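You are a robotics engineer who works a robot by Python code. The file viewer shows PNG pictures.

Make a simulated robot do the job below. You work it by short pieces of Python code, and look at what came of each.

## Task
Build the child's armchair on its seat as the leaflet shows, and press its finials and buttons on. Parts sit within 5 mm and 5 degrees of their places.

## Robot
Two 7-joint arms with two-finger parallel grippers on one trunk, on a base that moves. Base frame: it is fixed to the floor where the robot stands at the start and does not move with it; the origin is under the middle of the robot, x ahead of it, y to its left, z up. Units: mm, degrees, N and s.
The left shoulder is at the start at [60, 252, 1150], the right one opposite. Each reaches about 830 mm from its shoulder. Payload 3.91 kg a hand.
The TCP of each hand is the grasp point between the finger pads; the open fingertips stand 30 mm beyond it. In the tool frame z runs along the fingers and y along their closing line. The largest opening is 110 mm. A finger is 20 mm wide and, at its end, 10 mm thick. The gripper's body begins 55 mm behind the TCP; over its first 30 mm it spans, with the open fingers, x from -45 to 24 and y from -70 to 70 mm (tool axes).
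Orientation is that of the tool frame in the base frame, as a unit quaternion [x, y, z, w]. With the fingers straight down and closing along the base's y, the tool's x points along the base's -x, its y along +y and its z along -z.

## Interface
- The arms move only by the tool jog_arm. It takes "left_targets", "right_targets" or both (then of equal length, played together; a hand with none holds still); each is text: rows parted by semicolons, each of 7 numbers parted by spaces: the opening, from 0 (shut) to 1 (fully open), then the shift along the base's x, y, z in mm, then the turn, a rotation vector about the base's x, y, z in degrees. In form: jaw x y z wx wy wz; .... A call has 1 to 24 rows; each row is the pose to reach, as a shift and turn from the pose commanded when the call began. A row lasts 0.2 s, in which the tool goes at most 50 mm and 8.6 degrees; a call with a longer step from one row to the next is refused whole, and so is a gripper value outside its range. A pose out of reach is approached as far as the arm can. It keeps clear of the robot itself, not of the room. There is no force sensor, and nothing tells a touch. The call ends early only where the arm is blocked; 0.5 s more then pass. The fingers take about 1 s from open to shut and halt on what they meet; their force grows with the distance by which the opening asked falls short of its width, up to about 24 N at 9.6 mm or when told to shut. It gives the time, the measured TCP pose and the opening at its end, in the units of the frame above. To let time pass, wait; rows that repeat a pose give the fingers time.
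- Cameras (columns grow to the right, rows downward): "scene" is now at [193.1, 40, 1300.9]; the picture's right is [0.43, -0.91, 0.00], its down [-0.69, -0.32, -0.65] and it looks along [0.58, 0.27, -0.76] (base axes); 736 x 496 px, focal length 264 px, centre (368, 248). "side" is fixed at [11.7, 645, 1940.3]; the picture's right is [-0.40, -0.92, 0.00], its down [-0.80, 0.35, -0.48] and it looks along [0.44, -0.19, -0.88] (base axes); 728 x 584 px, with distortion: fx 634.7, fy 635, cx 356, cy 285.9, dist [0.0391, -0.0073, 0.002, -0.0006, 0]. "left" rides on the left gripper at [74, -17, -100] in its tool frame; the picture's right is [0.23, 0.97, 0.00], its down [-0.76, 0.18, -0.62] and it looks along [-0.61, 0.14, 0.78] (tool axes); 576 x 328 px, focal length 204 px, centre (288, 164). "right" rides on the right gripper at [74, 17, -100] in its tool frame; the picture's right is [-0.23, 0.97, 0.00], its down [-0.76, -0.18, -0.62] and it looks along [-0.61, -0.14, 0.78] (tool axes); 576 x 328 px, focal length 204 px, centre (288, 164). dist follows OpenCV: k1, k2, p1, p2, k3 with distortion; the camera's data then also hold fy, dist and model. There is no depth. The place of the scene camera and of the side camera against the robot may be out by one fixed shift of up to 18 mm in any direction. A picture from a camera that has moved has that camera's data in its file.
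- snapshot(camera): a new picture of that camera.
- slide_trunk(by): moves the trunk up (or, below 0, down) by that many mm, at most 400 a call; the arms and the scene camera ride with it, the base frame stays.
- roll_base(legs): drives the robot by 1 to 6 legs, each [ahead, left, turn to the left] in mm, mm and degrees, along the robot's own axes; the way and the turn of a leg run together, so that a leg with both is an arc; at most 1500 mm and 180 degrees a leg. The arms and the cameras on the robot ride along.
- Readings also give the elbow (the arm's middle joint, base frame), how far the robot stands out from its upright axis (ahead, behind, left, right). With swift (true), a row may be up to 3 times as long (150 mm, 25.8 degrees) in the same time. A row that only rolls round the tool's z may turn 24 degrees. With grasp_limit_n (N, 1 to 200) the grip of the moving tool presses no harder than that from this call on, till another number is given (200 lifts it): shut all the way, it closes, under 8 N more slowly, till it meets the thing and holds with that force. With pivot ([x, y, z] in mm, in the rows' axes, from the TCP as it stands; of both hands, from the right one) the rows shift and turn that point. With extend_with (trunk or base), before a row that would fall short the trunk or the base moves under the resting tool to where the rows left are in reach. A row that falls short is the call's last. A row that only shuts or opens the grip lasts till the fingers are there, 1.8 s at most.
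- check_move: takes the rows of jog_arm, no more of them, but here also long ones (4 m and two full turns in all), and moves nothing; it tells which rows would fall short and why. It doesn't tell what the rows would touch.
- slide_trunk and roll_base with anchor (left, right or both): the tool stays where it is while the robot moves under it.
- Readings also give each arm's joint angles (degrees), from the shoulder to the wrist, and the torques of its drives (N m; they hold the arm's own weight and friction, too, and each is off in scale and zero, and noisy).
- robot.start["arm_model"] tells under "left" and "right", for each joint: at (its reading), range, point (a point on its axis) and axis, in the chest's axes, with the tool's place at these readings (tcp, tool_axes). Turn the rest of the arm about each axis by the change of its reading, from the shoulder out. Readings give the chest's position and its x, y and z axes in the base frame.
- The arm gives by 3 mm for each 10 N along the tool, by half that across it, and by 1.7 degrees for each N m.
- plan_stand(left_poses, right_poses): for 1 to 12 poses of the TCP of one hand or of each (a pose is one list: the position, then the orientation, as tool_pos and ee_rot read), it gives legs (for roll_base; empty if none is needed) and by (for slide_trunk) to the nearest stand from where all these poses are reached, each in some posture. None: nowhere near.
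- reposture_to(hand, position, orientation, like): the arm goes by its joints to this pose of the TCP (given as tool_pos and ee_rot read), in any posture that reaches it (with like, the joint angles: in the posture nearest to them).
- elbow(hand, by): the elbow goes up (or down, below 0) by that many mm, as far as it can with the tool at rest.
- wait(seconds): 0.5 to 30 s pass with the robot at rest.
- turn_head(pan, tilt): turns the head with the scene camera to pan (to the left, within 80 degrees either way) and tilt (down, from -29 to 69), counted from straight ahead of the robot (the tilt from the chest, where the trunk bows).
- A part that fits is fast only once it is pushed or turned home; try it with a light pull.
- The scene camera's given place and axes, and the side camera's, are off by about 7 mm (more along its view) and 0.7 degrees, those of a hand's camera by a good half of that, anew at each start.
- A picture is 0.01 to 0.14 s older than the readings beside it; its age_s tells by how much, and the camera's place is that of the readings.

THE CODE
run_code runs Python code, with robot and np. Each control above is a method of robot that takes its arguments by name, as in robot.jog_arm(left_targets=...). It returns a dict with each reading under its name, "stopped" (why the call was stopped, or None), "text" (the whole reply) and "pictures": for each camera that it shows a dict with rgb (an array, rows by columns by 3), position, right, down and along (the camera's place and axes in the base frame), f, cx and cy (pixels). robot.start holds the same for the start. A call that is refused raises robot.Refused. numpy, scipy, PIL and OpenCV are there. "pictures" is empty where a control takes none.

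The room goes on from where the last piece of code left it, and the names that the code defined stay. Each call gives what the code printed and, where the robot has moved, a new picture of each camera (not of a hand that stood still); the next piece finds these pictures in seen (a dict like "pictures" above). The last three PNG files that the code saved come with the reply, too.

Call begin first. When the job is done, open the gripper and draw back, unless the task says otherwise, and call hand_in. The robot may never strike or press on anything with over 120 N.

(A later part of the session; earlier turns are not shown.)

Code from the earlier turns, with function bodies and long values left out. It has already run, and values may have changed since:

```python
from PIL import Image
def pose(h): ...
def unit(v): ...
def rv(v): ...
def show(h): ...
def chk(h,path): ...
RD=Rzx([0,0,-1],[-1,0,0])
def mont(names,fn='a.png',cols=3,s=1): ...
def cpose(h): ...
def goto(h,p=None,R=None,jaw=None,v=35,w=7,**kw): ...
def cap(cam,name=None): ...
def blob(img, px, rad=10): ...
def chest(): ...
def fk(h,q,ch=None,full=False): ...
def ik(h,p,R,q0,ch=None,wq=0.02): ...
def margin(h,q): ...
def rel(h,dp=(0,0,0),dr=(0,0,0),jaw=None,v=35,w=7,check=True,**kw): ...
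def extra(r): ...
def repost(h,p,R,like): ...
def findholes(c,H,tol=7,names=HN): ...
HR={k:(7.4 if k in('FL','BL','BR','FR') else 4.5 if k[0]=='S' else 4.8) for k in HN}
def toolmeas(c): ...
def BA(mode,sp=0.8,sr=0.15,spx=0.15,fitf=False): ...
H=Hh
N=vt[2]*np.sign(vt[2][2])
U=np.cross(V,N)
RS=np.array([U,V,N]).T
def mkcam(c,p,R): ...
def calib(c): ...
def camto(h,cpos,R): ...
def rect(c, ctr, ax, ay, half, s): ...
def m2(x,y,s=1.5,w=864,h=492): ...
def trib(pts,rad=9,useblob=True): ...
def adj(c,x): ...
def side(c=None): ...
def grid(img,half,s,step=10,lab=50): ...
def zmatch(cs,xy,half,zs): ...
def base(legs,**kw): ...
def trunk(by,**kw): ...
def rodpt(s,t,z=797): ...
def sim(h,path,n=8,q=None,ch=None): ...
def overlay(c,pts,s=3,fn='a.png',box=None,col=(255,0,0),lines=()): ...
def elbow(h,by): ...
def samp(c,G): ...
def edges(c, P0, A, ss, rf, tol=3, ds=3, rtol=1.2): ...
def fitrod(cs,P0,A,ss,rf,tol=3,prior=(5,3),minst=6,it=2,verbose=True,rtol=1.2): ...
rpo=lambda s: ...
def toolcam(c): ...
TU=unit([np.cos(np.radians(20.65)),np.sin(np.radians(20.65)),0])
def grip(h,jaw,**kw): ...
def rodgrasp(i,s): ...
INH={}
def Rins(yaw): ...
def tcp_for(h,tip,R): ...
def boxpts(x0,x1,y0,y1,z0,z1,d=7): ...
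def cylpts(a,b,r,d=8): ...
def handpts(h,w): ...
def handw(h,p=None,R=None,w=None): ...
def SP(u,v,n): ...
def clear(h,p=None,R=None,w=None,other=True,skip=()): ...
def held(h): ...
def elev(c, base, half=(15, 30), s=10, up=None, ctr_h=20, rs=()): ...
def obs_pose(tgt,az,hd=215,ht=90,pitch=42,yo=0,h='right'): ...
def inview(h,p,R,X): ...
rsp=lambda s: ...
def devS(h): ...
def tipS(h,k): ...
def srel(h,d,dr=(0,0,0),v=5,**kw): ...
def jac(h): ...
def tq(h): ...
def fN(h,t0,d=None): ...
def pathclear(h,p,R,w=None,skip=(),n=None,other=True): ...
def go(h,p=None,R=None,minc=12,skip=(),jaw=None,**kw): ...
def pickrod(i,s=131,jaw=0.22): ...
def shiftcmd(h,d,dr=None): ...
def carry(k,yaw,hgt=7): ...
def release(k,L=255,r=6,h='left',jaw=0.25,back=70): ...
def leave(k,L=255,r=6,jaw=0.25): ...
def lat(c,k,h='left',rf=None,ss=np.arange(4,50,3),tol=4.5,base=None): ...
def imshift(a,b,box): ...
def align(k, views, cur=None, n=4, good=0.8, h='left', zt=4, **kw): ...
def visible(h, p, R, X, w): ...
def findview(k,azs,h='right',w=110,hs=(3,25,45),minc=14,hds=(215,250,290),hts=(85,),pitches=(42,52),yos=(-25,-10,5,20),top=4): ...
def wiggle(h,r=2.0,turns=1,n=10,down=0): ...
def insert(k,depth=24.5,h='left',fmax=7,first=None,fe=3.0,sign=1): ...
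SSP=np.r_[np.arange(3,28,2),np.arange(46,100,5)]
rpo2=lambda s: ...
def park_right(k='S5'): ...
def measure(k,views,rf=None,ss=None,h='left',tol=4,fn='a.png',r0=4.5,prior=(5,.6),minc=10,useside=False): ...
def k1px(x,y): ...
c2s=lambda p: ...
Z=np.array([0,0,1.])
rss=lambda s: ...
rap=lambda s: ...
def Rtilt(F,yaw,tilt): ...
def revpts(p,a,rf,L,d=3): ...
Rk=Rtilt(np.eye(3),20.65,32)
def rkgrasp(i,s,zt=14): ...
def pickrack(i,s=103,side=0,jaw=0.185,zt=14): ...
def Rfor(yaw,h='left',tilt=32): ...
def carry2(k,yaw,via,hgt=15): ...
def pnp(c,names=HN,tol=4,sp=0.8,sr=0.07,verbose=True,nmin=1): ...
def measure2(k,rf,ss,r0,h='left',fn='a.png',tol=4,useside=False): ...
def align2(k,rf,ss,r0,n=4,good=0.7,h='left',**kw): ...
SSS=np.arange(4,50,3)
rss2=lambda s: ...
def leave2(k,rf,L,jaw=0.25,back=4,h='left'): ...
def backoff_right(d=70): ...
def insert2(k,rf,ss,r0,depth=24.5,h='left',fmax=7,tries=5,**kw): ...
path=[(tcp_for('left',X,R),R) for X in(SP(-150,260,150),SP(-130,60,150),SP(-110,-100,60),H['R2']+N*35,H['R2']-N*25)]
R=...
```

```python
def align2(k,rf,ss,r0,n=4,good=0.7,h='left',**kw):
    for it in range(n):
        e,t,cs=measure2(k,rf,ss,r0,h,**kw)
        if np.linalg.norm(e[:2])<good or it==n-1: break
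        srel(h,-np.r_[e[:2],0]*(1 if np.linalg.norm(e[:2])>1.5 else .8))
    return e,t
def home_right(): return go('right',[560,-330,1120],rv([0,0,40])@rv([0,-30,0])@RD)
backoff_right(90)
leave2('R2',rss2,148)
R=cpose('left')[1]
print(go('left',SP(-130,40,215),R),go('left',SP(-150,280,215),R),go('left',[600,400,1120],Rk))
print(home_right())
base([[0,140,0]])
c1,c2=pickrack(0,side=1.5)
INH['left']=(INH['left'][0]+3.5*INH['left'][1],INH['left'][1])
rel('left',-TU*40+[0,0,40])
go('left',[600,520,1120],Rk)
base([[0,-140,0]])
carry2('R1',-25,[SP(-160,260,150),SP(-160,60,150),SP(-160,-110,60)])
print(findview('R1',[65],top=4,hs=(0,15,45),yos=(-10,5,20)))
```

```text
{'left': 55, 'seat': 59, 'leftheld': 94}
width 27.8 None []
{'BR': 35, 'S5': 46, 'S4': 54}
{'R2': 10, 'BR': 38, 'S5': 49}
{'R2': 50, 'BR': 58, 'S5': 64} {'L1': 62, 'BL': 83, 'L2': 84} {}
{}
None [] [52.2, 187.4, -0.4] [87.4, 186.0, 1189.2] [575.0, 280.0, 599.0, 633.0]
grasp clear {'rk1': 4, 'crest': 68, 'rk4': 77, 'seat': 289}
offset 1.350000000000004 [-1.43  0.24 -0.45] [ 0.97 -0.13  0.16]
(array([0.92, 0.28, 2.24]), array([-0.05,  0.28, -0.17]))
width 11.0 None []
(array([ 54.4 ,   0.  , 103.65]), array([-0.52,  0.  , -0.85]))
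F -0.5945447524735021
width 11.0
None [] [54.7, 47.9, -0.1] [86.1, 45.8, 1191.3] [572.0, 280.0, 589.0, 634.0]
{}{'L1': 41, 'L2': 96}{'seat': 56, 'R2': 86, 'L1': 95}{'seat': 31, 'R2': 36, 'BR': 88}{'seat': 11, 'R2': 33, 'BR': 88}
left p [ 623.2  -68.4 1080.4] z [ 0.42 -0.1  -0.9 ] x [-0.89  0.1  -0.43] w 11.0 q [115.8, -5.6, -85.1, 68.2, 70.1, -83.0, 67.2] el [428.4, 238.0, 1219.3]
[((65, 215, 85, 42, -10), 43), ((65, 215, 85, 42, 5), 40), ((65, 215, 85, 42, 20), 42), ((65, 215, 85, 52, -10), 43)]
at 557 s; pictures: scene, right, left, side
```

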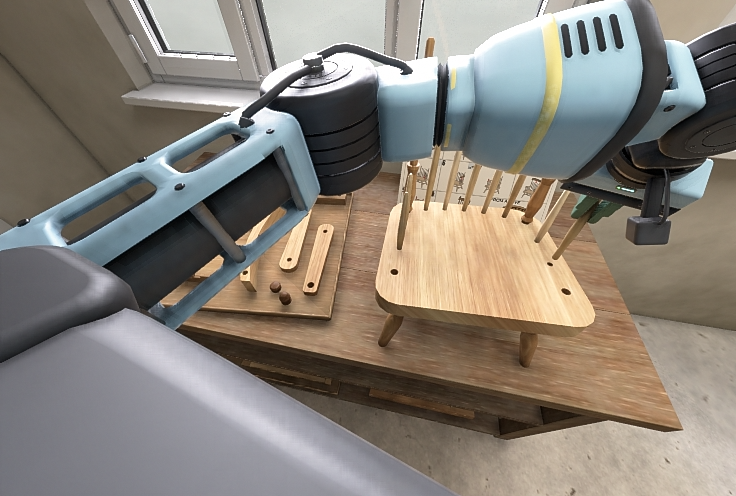

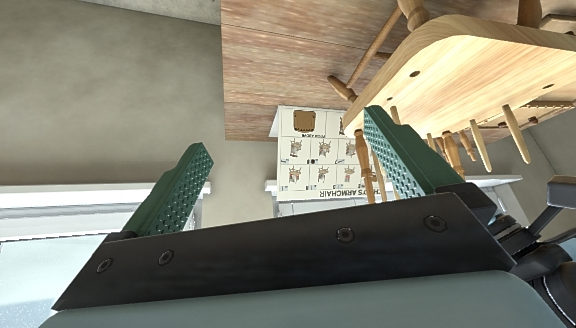

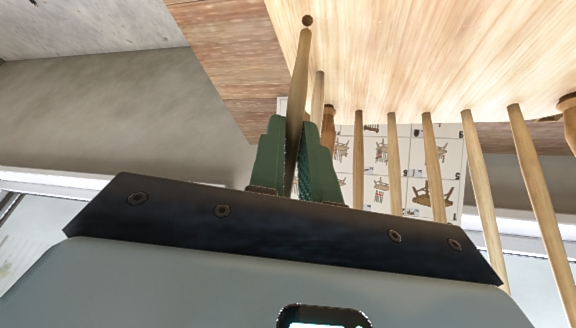

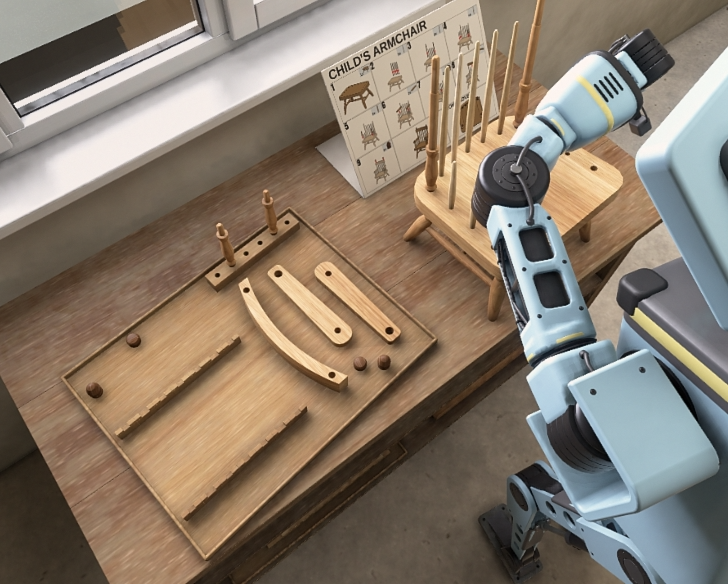

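```python
print(go('right',*obs_pose(H['R1'],65,215,85,45,8)))
e,t=align2('R1',rss2,SSS,4.7,n=2,good=1.0,fn='b.png')
print(clear('left',cpose('left')[0]-N*42))
z,f=insert2('R1',rss2,SSS,4.7,tries=7)
```

```text
{'seat': 45, 'left': 48, 'leftheld': 77}
[['R1'], ['R1', 'FR']]  rodfit n/inl [(16, 16), (16, 15)] mad 0.02
tip [-2.01  0.19 15.1 ] tilt [ 0.13 -0.2 ] pred [-1.16 -0.45 15.1 ]
[['R1'], ['R1', 'FR']]  rodfit n/inl [(16, 16), (16, 13)] mad 0.08
tip [ 0.09  0.97 15.92] tilt [ 0.96 -0.45] pred [ 1.02 -0.32 15.93]
{'R2': 30, 'right': 37, 'seat': 55, 'BR': 86}
[['R1'], ['R1', 'FR']]  rodfit n/inl [(16, 16), (16, 13)] mad 0.10
tip [ 0.08  0.98 15.92] tilt [ 1.02 -0.48] pred [ 1.02 -0.32 15.93]
[None, ['FR']]  rodfit n/inl [(16, 16), (16, 16)] mad 0.01
tip [-1.61 -2.07  3.8 ] tilt [ 0.29 -0.12] pred [-0.49 -2.19  3.8 ]
[None, ['FR']]  rodfit n/inl [(16, 16), (16, 16)] mad 0.01
tip [-0.02  0.12  3.18] tilt [ 0.36 -0.05] pred [ 1.29 -0.37  3.19]
  entry z -2.6 F 3.3
[None, ['FR']]  rodfit n/inl [(16, 16), (16, 15)] mad 0.02
tip [0.33 0.36 4.09] tilt [ 0.41 -0.19] pred [ 2.21 -0.08  4.09]
  entry z -3.9 F 0.2
  entry z -4.3 F 0.1
(-11.5 -11.2 F-0.4) (-17.5 -17.8 F-0.5) (-20.0 -20.2 F1.1) (-22.5 -24.0 F3.3) (-25.0 -25.8 F3.6) (-27.5 -26.8 F6.0) (-30.0 -26.8 F9.2)
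at 568 s; pictures: scene, right, left, side, b.png, a.png
```

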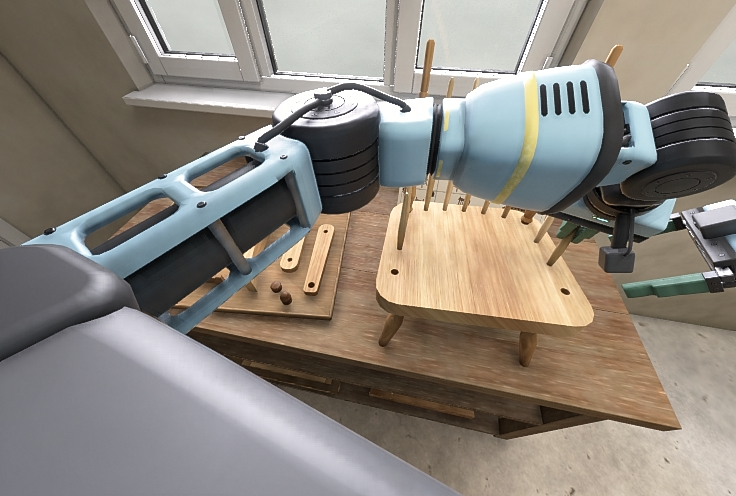

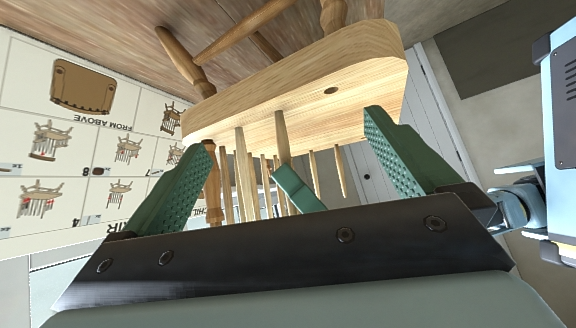

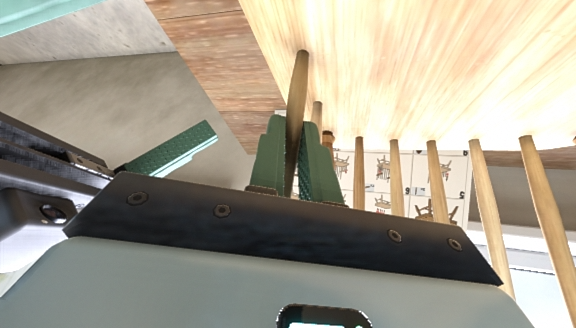

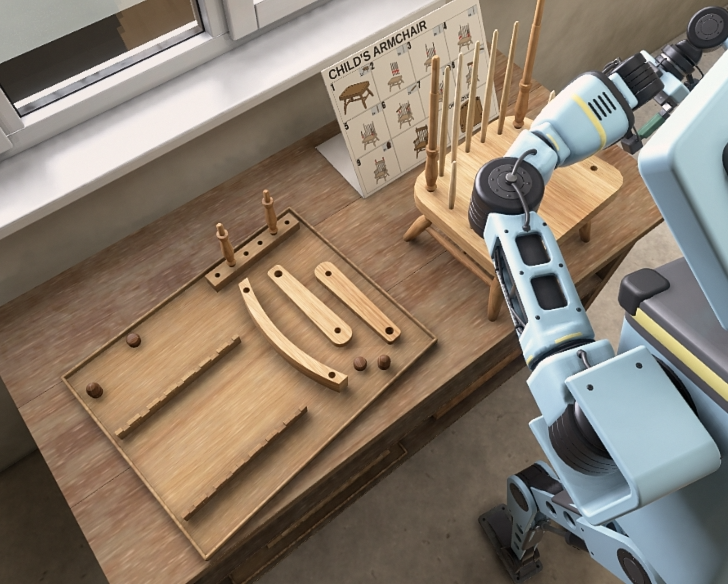

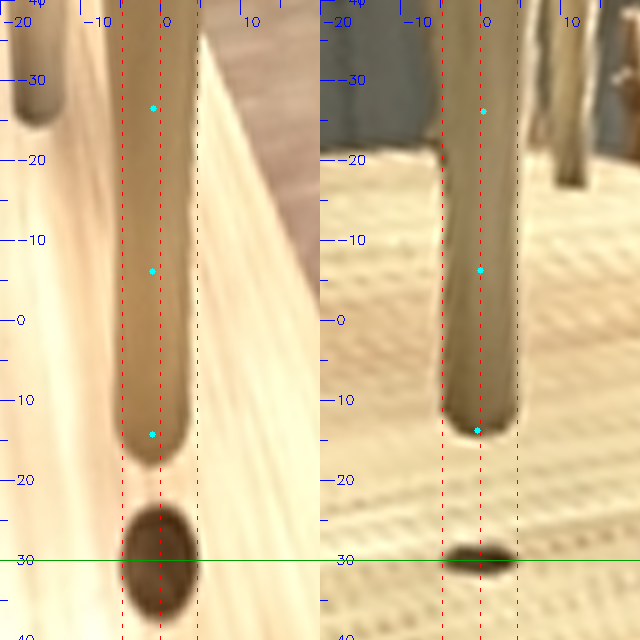

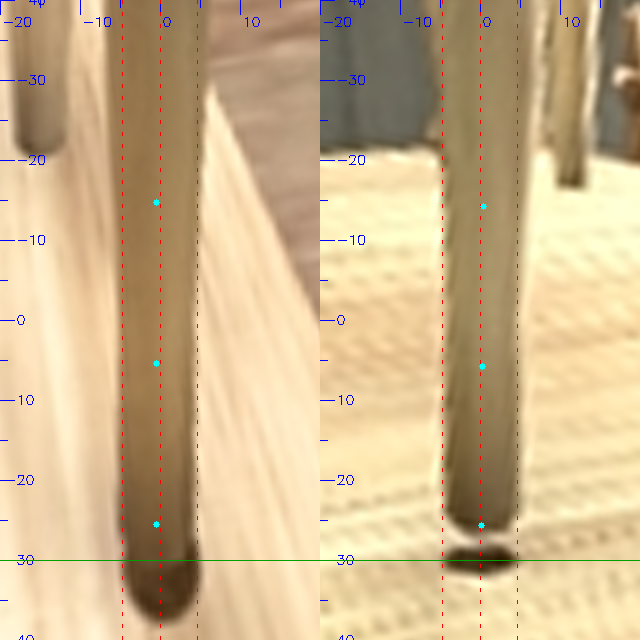

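```python
backoff_right(90)
leave2('R1',rss2,148)
R=cpose('left')[1]
print(go('left',SP(-150,40,215),R),go('left',SP(-150,280,215),R),go('left',[600,400,1120],Rk))
print(home_right())
base([[15,160,0]])
Rk=Rtilt(np.eye(3),20.65,20)
for i in(1,4):
    g=rkgrasp(i,156.5,17);chk('left',[(g-Rk[:,2]*110,Rk),(g,Rk),(g+Z*40,Rk)]);print(clear('left',g,Rk,24),clear('left',g,Rk,11,skip=()))
    X=handw('left',g,Rk,11);print('lowest',X[:,2].min())
```

```text
{'left': 58, 'seat': 62, 'leftheld': 96}
width 27.8 None []
{'R2': 41, 'seat': 91, 'BR': 94}
{'R1': 9, 'R2': 46, 'BR': 97}
{'R1': 48, 'R2': 80, 'L1': 97} {'L1': 63, 'L2': 91} {}
{}
None [] [72.9, 212.9, 0.3] [98.6, 212.8, 1200.4] [574.0, 280.0, 601.0, 631.0]
every row is in reach
{'rk1': 3, 'rk4': 69, 'crest': 106, 'seat': 267} {'rk1': 0, 'rk4': 69, 'crest': 106, 'seat': 267}
lowest 910.3354667215768
every row is in reach
{'rk4': 3, 'rk1': 68, 'crest': 143, 'seat': 163} {'rk4': 0, 'rk1': 68, 'crest': 148, 'seat': 163}
lowest 910.3581319039957
at 582 s; pictures: scene, right, left, side
```

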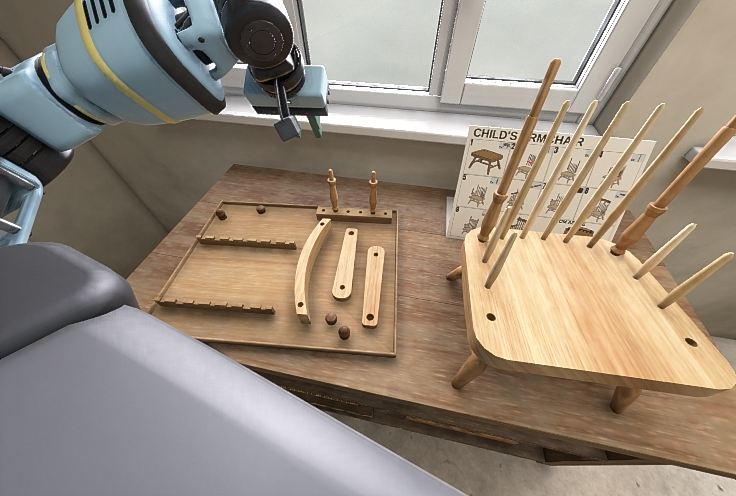

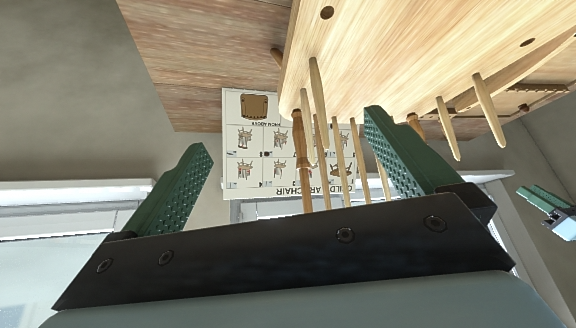

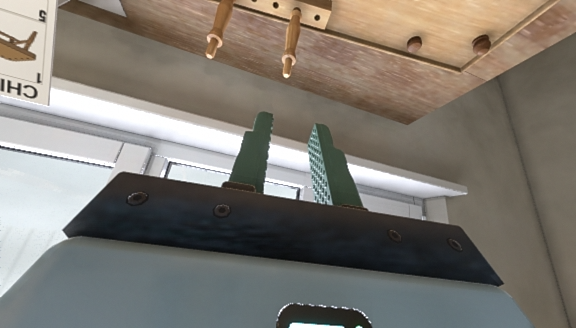

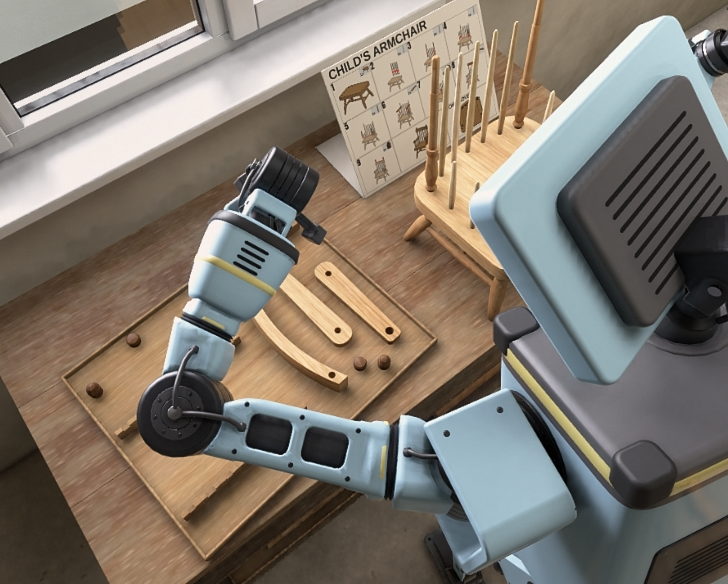

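```python
c1,c2=pickrack(1,s=157,jaw=0.26,zt=17)
rel('left',-TU*40+[0,0,40])
c=calib(cap('left'));tp,a=c['P']+c['R']@INH['left'][0],c['R']@INH['left'][1]
mont([c1['rgb'][:200,200:400],c2['rgb'][:200,200:400],overlay(c,[tp+a*s for s in(0,33,72)],s=1,box=(200,0,400,200),fn=None)],'a.png',3,s=2.5)
```

```text
grasp clear {'rk4': 70, 'crest': 107, 'seat': 267, 'leaflet': 285}
offset 1.250000000000004 [0.48 0.76 0.39] [-0.19 -0.33 -0.61]
(array([-1.53, -0.31, -1.15]), array([0.2 , 0.02, 0.09]))
width 10.6 None []
(array([ 49.89,   0.  , 165.06]), array([-0.33,  0.  , -0.94]))
F 0.010551379564454774
width 10.6
at 590 s; pictures: scene, left, side, a.png
```

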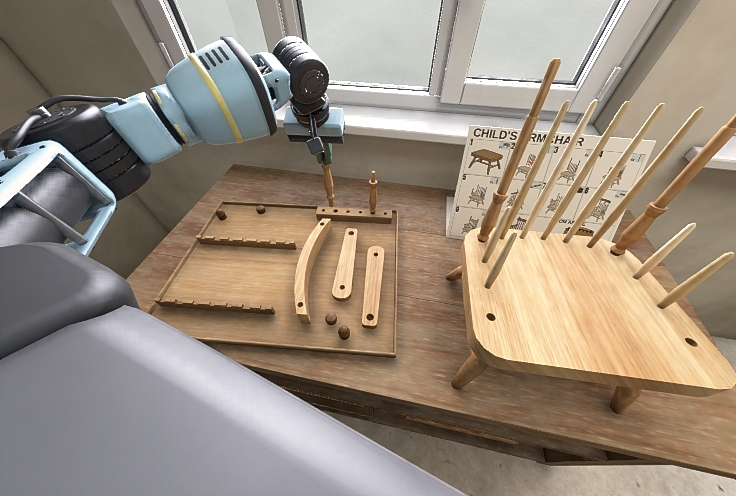

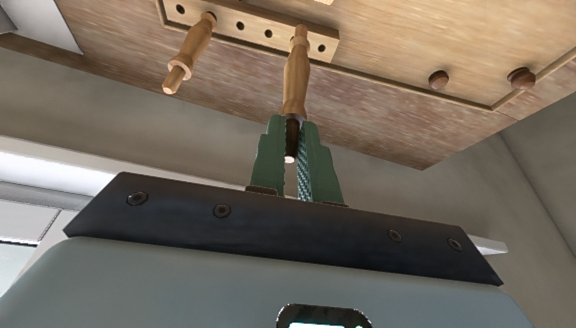

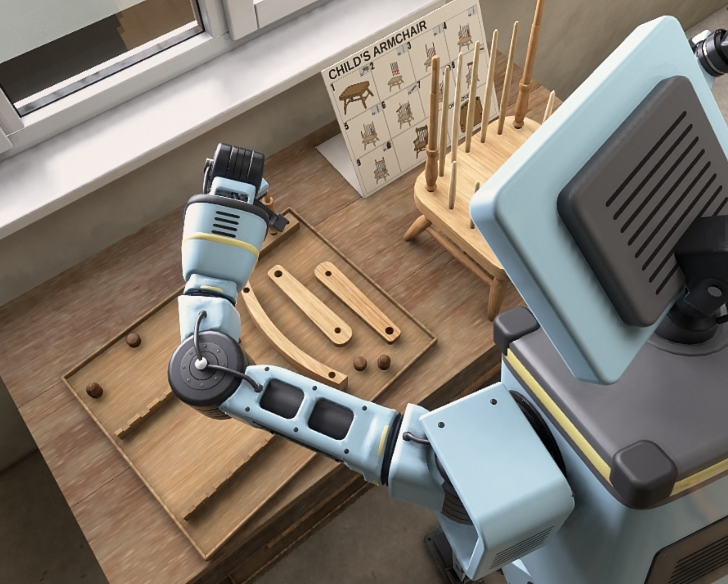

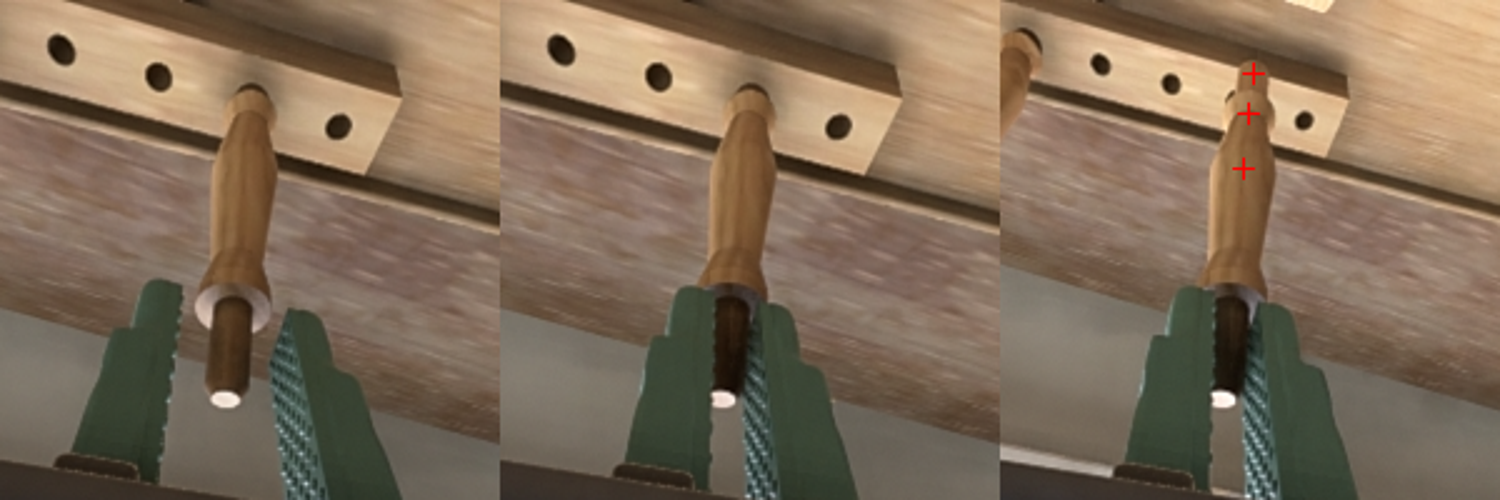

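```python
go('left',[620,560,1130],Rk)
base([[-25,-170,0]]);show('left')
def Rfor(yaw,h='left',tilt=20):
    R=Rtilt(RS,yaw,tilt);a=R@INH[h][1];ax=np.cross(a,N);return rv(np.degrees(np.arcsin(np.linalg.norm(ax)))*unit(ax))@R if np.linalg.norm(ax)>1e-6 else R
R=Rfor(-25)
via=[SP(-175,260,25),SP(-180,60,25),SP(-190,-110,30)]
path=[(tcp_for('left',X,R),R) for X in via+[H['FR']+N*35,H['FR']-N*25]]
sim('left',path,n=3);r=chk('left',path)
if 'every row' in r['text']:
    carry2('FR',-25,via,hgt=18)
    print(findview('FR',[65],top=4,hs=(0,15,45),yos=(-10,5,20)))
```

```text
None [] [46.1, 40.6, -0.0] [74.7, 42.0, 1198.8] [573.0, 280.0, 584.0, 631.0]
left p [ 590.4  391.1 1129.8] z [ 0.32  0.13 -0.94] x [-0.88 -0.34 -0.34] w 10.6 q [112.6, 55.0, -72.1, 99.7, 75.7, -100.3, 61.6] el [302.1, 549.4, 1211.1]
[ 115.   58.  -66.  123.   97. -103.   58.] err 0.0 margin 12 elbow [ 291.  562. 1217.]
[ 118.   23.  -73.  103.   89. -101.   72.] err 0.0 margin 13 elbow [ 405.  401. 1242.]
[122.  -6. -77.  68.  84. -97.  66.] err 0.0 margin 15 elbow [ 412.  231. 1263.]
[123. -13. -77.  55.  84. -96.  60.] err 0.0 margin 10 elbow [ 401.  193. 1268.]
[118. -11. -81.  62.  81. -92.  65.] err 0.0 margin 11 elbow [ 411.  205. 1235.]
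every row is in reach
{'seat': 84}{'seat': 25, 'L1': 42}{'seat': 25, 'R1': 58, 'L1': 98}{'seat': 35, 'R1': 44}{'seat': 18, 'R1': 43}
left p [ 575.3  -90.7 1147.9] z [ 0.23 -0.07 -0.97] x [-0.96  0.12 -0.24] w 10.6 q [121.7, -12.2, -79.4, 56.8, 84.0, -94.2, 61.3] el [405.3, 198.3, 1259.9]
[((65, 215, 85, 42, -10), 47), ((65, 215, 85, 42, 5), 43), ((65, 215, 85, 42, 20), 53), ((65, 215, 85, 52, -10), 62)]
at 601 s; pictures: scene, right, left, side
```

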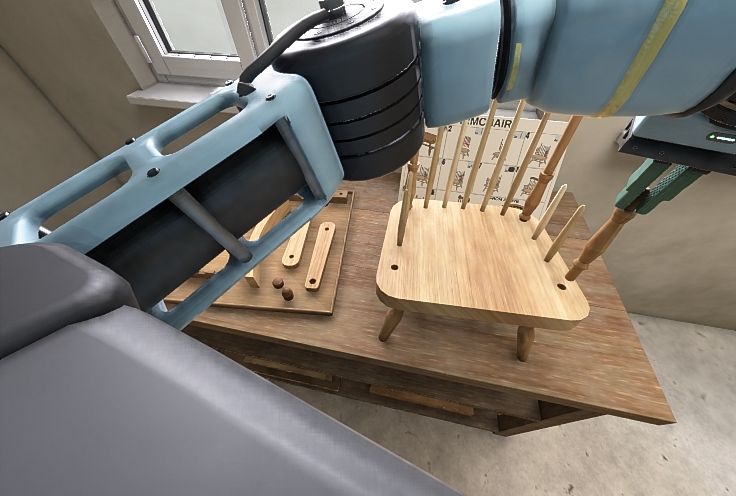

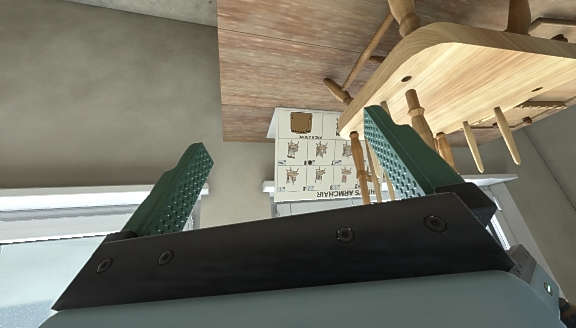

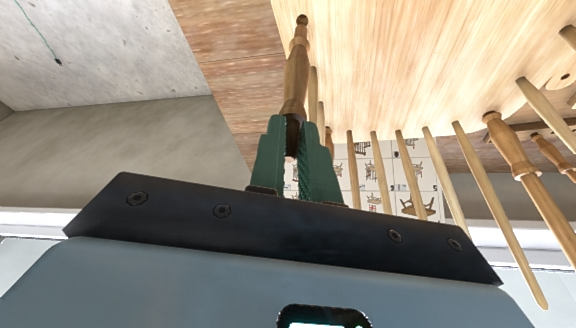

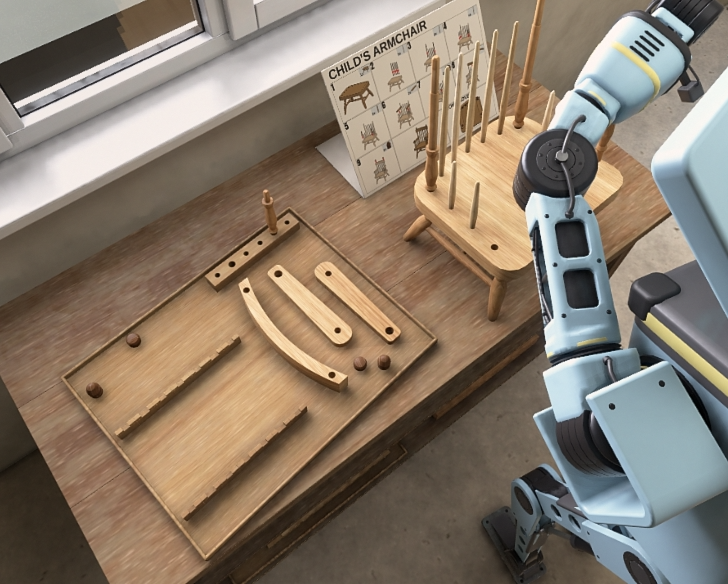

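```python
rap2=lambda s: np.interp(s,[0,27,33,41,72,120],[6.9,6.9,11,8.3,11.5,8.3])
VA=(75,215,80,45,8);VB=(10,215,80,45,0)
for v in(VA,VB): print(clear('right',*obs_pose(H['FR'],*v)),visible('right',*obs_pose(H['FR'],*v),H['FR']+N*10,110))
chk('right',[obs_pose(H['FR'],*VA),obs_pose(H['FR'],45,215,80,45,4),obs_pose(H['FR'],*VB)])
srel('left',[0,0,-8])
go('right',*obs_pose(H['FR'],*VA))
e,t,cs=measure2('FR',rap2,SSP,6.9)
```

```text
{'seat': 53, 'R1': 74, 'left': 91, 'R2': 104} True
{'seat': 35, 'left': 61, 'R1': 130, 'R2': 189} True
every row is in reach
[None, ['FL', 'FR']]  rodfit n/inl [(20, 20), (23, 21)] mad 0.08
tip [ 0.49 -0.09  9.59] tilt [ 1.2  -0.64] pred [0.63 0.32 9.59]
at 604 s; pictures: scene, right, left, side, a.png
```

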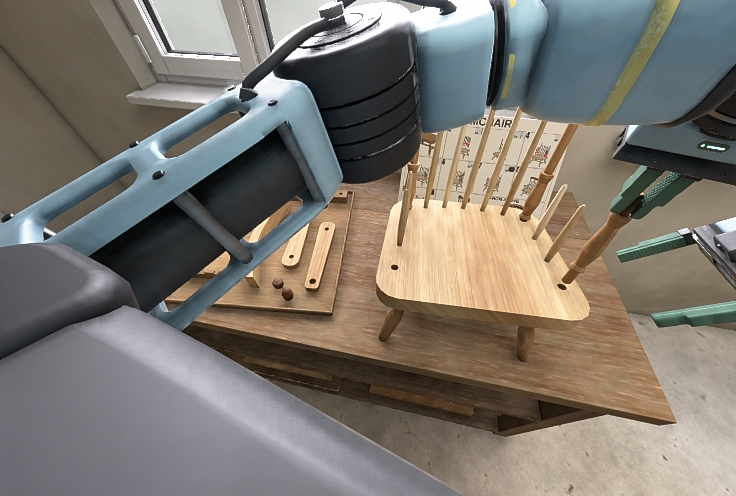

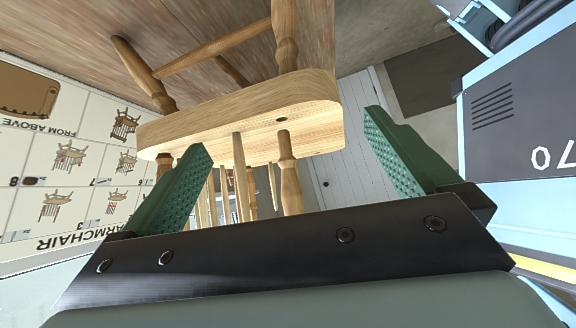

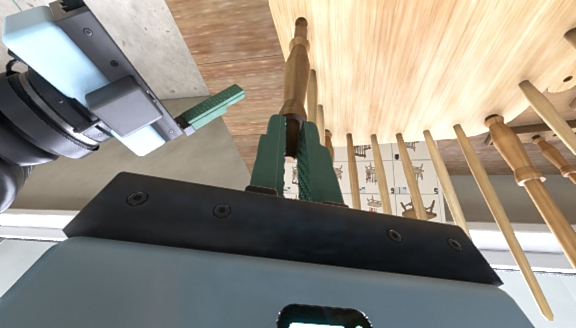

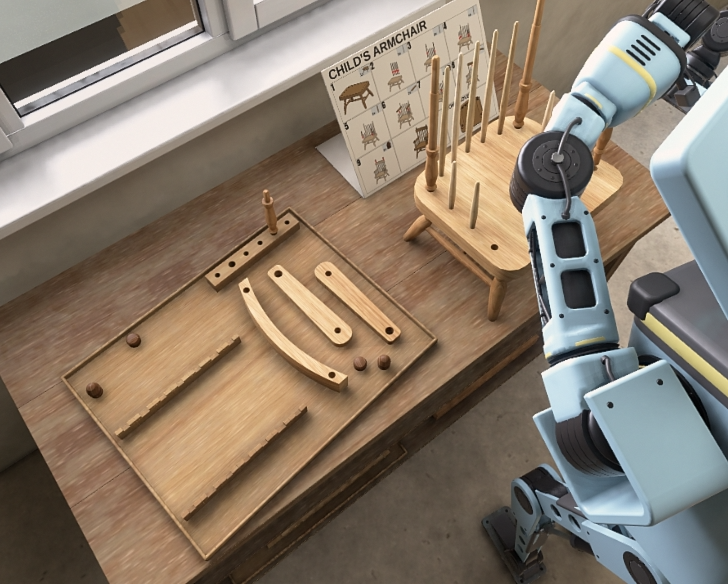

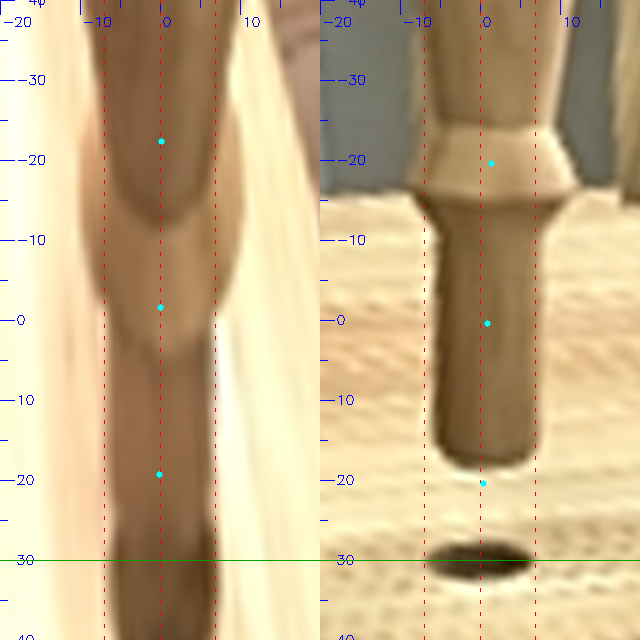

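```python
INH['left']=(INH['left'][0]+3.6*INH['left'][1],INH['left'][1])
rap2=lambda s: np.interp(s,[0,28,33.5,42,72,120],[6.5,6.5,10.5,8,11.5,8.3])
def turn_tip(h,dr):
    dr=np.array(dr,float);lever=(held(h)[0]-pose(h)[0])@RS;srel(h,-(rv(dr)@lever-lever),dr)
turn_tip('left',[-0.4,-0.9,0])
z,f=insert2('FR',rap2,SSP,6.5,tries=7)
Image.fromarray(elev(pnp(cap('right')),H['FR'],(20,25),10,ctr_h=17,rs=(6.5,))).save('b.png')
```

```text
[None, ['FL', 'FR']]  rodfit n/inl [(19, 17), (20, 19)] mad 0.07
tip [ 1.48  0.03 13.59] tilt [ 0.17 -0.34] pred [ 2.35 -0.85 13.61]
[None, None]  rodfit n/inl [(18, 16), (23, 21)] mad 0.07
tip [-0.96 -0.57  2.95] tilt [ 0.05 -0.22] pred [-1.81 -0.    2.93]
[None, ['FL']]  rodfit n/inl [(20, 19), (22, 22)] mad 0.09
tip [-1.    0.02  4.45] tilt [-0.04 -0.3 ] pred [-0.76  0.16  4.45]
[None, ['FL']]  rodfit n/inl [(20, 19), (22, 22)] mad 0.05
tip [0.33 0.68 2.84] tilt [ 0.02 -0.38] pred [1.34 0.3  2.86]
  entry z 0.8 F 6.3
[None, None]  rodfit n/inl [(19, 18), (23, 23)] mad 0.08
tip [0.77 0.43 4.57] tilt [ 0.06 -0.26] pred [1.64 0.77 4.59]
  entry z -1.2 F -0.3
  entry z -7.1 F -0.8
(-11.5 -12.7 F-0.8) (-17.5 -18.4 F0.5) (-20.0 -21.1 F-0.0) (-22.5 -24.3 F-0.4) (-25.0 -25.0 F0.1) (-27.5 -25.5 F4.3) (-30.0 -25.5 F12.1)
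pnp: too few []
at 613 s; pictures: scene, left, side, a.png, b.png
```

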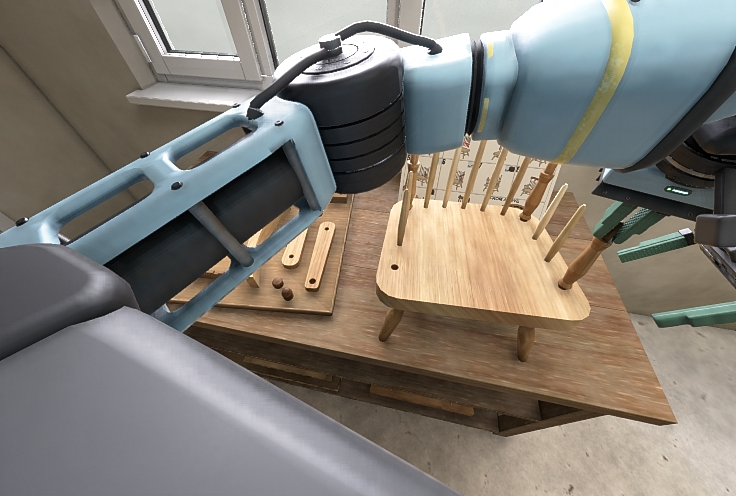

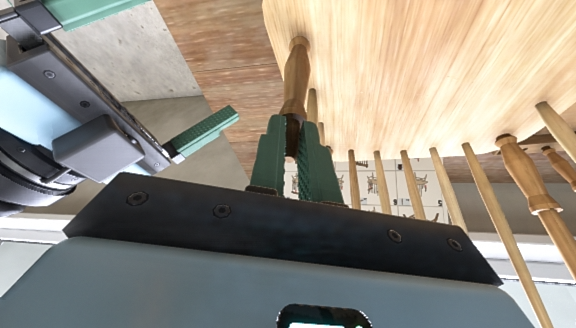

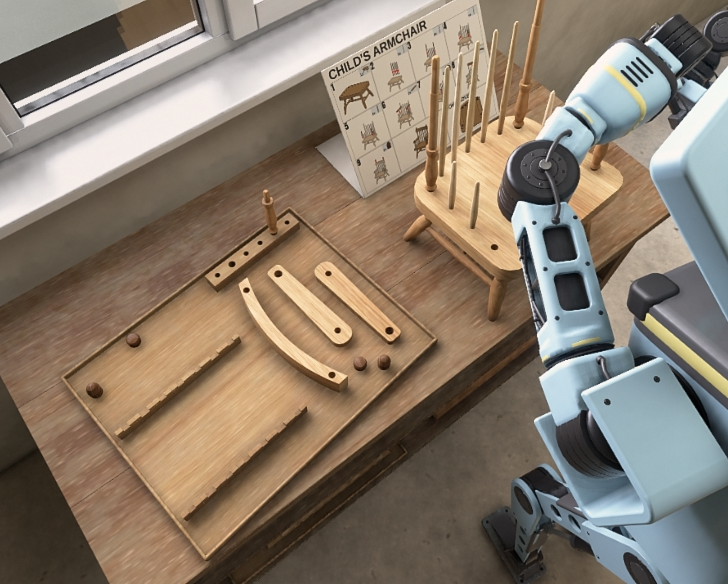

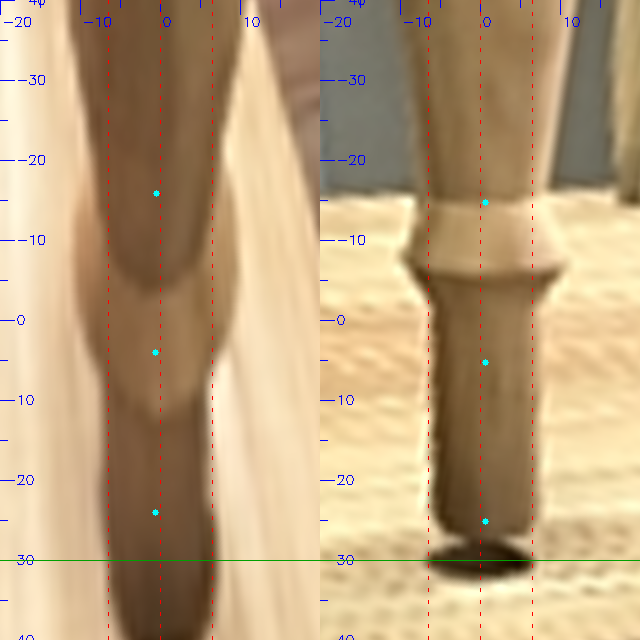

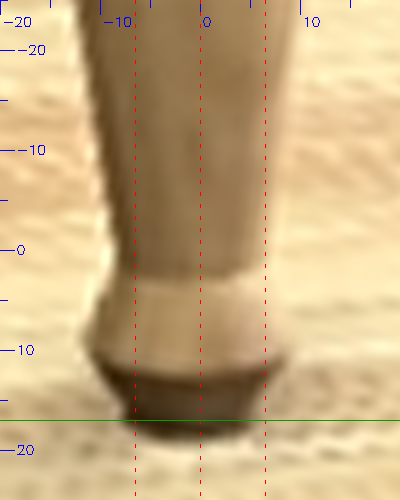

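```python
rap3=lambda s: np.interp(s,[0,28,33.5,42,72,120,132,137,137.5,169],[6.5,6.5,10.5,8,11.5,8.3,11,11,5.5,5.5])
backoff_right(70)
leave2('FR',rap3,169)
R=cpose('left')[1]
print(go('left',SP(-170,40,215),R),go('left',SP(-160,280,215),R),go('left',[590,400,1120],Rk))
print(home_right())
base([[25,160,0]])
c1,c2=pickrack(4,s=157,jaw=0.26,zt=17)
INH['left']=(INH['left'][0]+3.4*INH['left'][1],INH['left'][1])
rel('left',-TU*40+[0,0,40])
go('left',[620,540,1130],Rk)
base([[-35,-110,0]])
R=Rfor(-25);via=[SP(-175,260,30)]
path=[(tcp_for('left',X,R),R) for X in via+[H['FL']+N*35,H['FL']-N*25]]
sim('left',path,n=3);r=chk('left',path)
if 'every row' in r['text']:
    carry2('FL',-25,via,hgt=12)
    for az in(65,80): print(findview('FL',[az],top=4,hs=(0,15,45),hds=(190,215,250),yos=(-10,5,20)))
```

```text
{'seat': 76, 'left': 83, 'leftheld': 93}
width 27.8 None []
{'R1': 59}
{'FR': 33, 'R1': 76}
{'FR': 73} {'L1': 69} {}
{}
None [] [68.8, 199.4, 0.3] [97.3, 200.4, 1199.0] [573.0, 280.0, 588.0, 629.0]
grasp clear {'crest': 142, 'seat': 163, 'leaflet': 174, 'BL': 194}
offset -0.5999999999999979 [ 0.15 -0.35 -0.34] [ 0.29 -0.14  1.27]
(array([ 1.05, -1.02,  2.03]), array([-0.04,  0.09,  0.05]))
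width 10.8 None []
(array([ 56.2 ,   0.  , 165.77]), array([-0.35,  0.  , -0.94]))
F -0.2806112858875863
width 10.8
None [] [33.6, 88.8, 0.3] [62.9, 87.7, 1200.3] [580.0, 280.0, 576.0, 630.0]
[ 117.   50.  -69.  121.   94. -101.   63.] err 0.0 margin 14 elbow [ 312.  577. 1230.]
[ 119.   29.  -73.  108.   90. -101.   71.] err 0.0 margin 14 elbow [ 380.  477. 1248.]
[114.  31. -77. 113.  84. -96.  74.] err 0.0 margin 16 elbow [ 380.  485. 1217.]
every row is in reach
{'seat': 85}{'seat': 29, 'L1': 44}{'seat': 8, 'L1': 43}
left p [ 494.3  178.9 1140.8] z [ 0.25 -0.08 -0.97] x [-0.96  0.12 -0.26] w 10.8 q [116.3, 29.4, -73.5, 110.3, 87.9, -99.4, 72.2] el [380.7, 482.3, 1233.6]
[((65, 190, 85, 42, -10), 33), ((65, 190, 85, 42, 5), 33), ((65, 190, 85, 42, 20), 33), ((65, 190, 85, 52, -10), 54)]
[((80, 190, 85, 42, -10), 33), ((80, 190, 85, 42, 5), 30), ((80, 190, 85, 42, 20), 33), ((80, 190, 85, 52, 20), 31)]
at 642 s; pictures: scene, right, left, side
```

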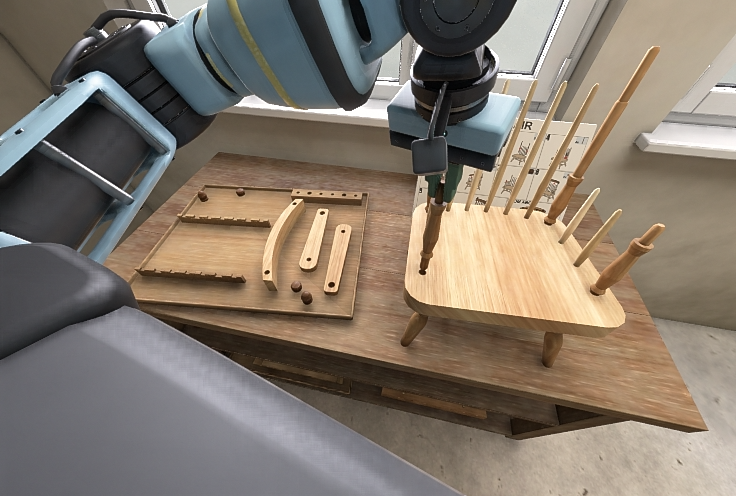

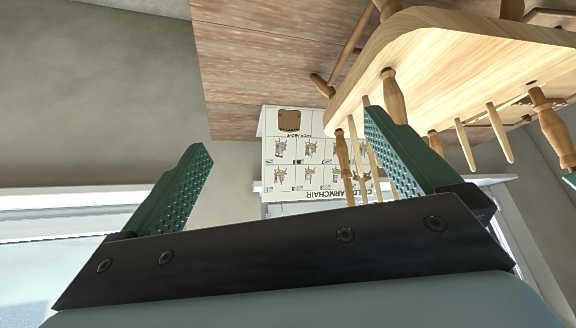

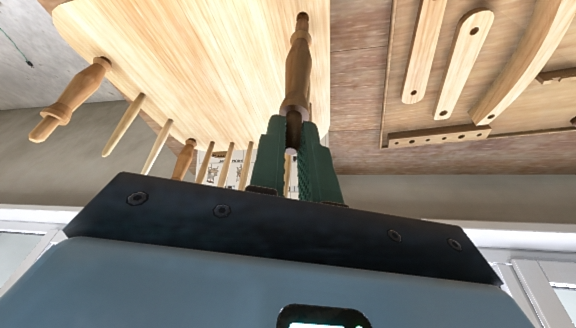

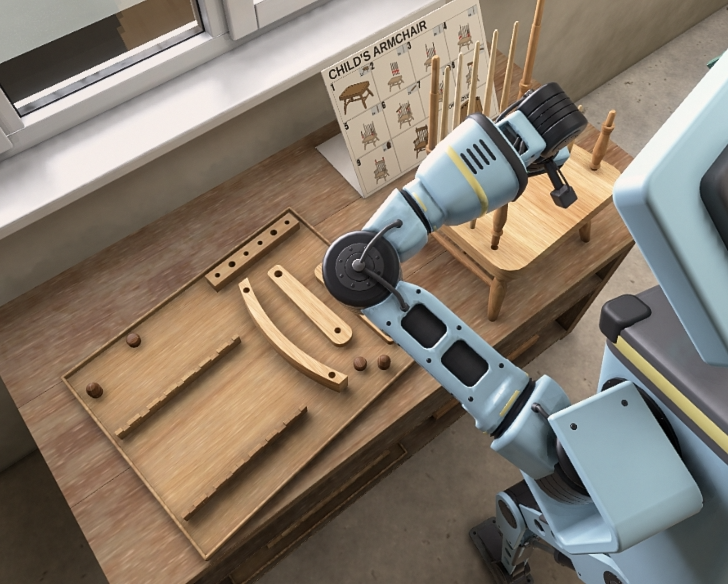

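```python
p,R=obs_pose(H['FL'],62,200,85,42,5)
w1=SP(-300,-170,190)
chk('right',[(w1,R),(p+N*60-U*20,R),(p,R)]);sim('right',[(w1,R),(p,R)],n=4)
print(go('right',w1,R),go('right',p+N*60-U*20,R),go('right',p,R));show('right')
e,t,cs=measure2('FL',rap2,SSP,6.5,useside=True)
```

```text
every row is in reach
[120.  67. -82. 108. 128. -77. -39.] err 0.0 margin 36 elbow [ 241. -456. 1223.]
[111.  34. -94. 109. 102. -48. -12.] err 0.0 margin 30 elbow [ 377. -322. 1191.]
{'FR': 61} {'FR': 34, 'left': 42, 'leftheld': 66} {'seat': 33, 'left': 53, 'leftheld': 66}
right p [ 480.9   89.6 1023.9] z [-0.01  0.64 -0.77] x [-0.14 -0.76 -0.63] w 110.1 q [111.7, 33.7, -95.2, 109.1, 102.4, -47.4, -11.8] el [378.9, -318.6, 1196.6]
[None, None]  rodfit n/inl [(19, 18), (22, 20), (21, 19)] mad 0.19
tip [ 0.94  0.41 11.65] tilt [-0.34  0.39] pred [ 0.44  1.08 11.65]
at 648 s; pictures: scene, right, side, a.png
```

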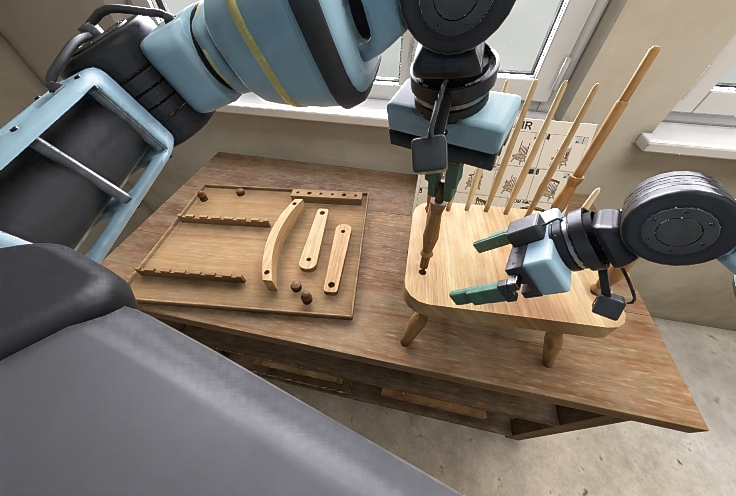

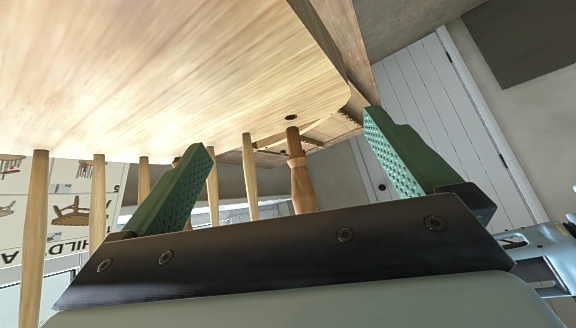

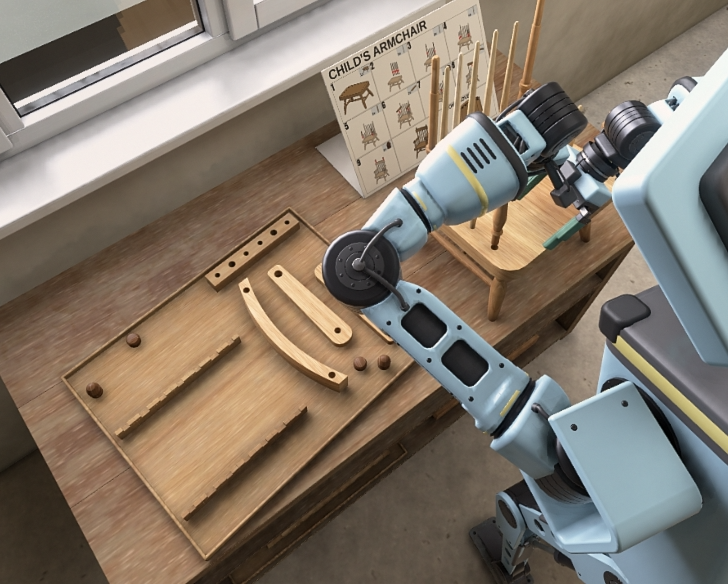

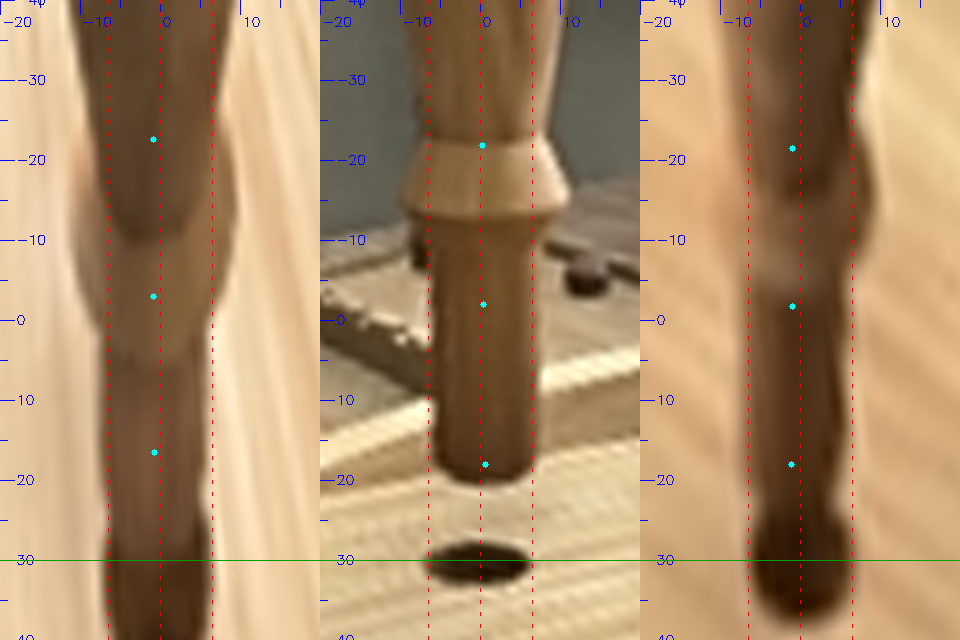

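```python
HR['FL']=6.8
z,f=insert2('FL',rap2,SSP,6.5,tries=7,useside=True)
Image.fromarray(elev(pnp(cap('right')),H['FL'],(20,25),10,ctr_h=17,rs=(6.5,))).save('b.png')
```

```text
[None, ['FL']]  rodfit n/inl [(18, 16), (22, 20), (21, 15)] mad 0.20
tip [ 1.22  0.26 11.66] tilt [-0.28  0.44] pred [ 0.44  1.08 11.65]
[None, None]  rodfit n/inl [(18, 17), (22, 22), (20, 20)] mad 0.12
tip [ 0.03 -0.3   2.93] tilt [-0.34  0.31] pred [-0.52 -0.11  2.93]
  entry z -1.5 F -0.1
  entry z -4.6 F -1.1
(-11.5 -11.1 F-1.0) (-17.5 -18.5 F-1.8) (-20.0 -19.1 F-1.1) (-22.5 -23.3 F-0.7) (-25.0 -24.4 F1.7) (-27.5 -24.5 F7.2)
pnp: too few []
at 653 s; pictures: scene, left, side, a.png, b.png
```

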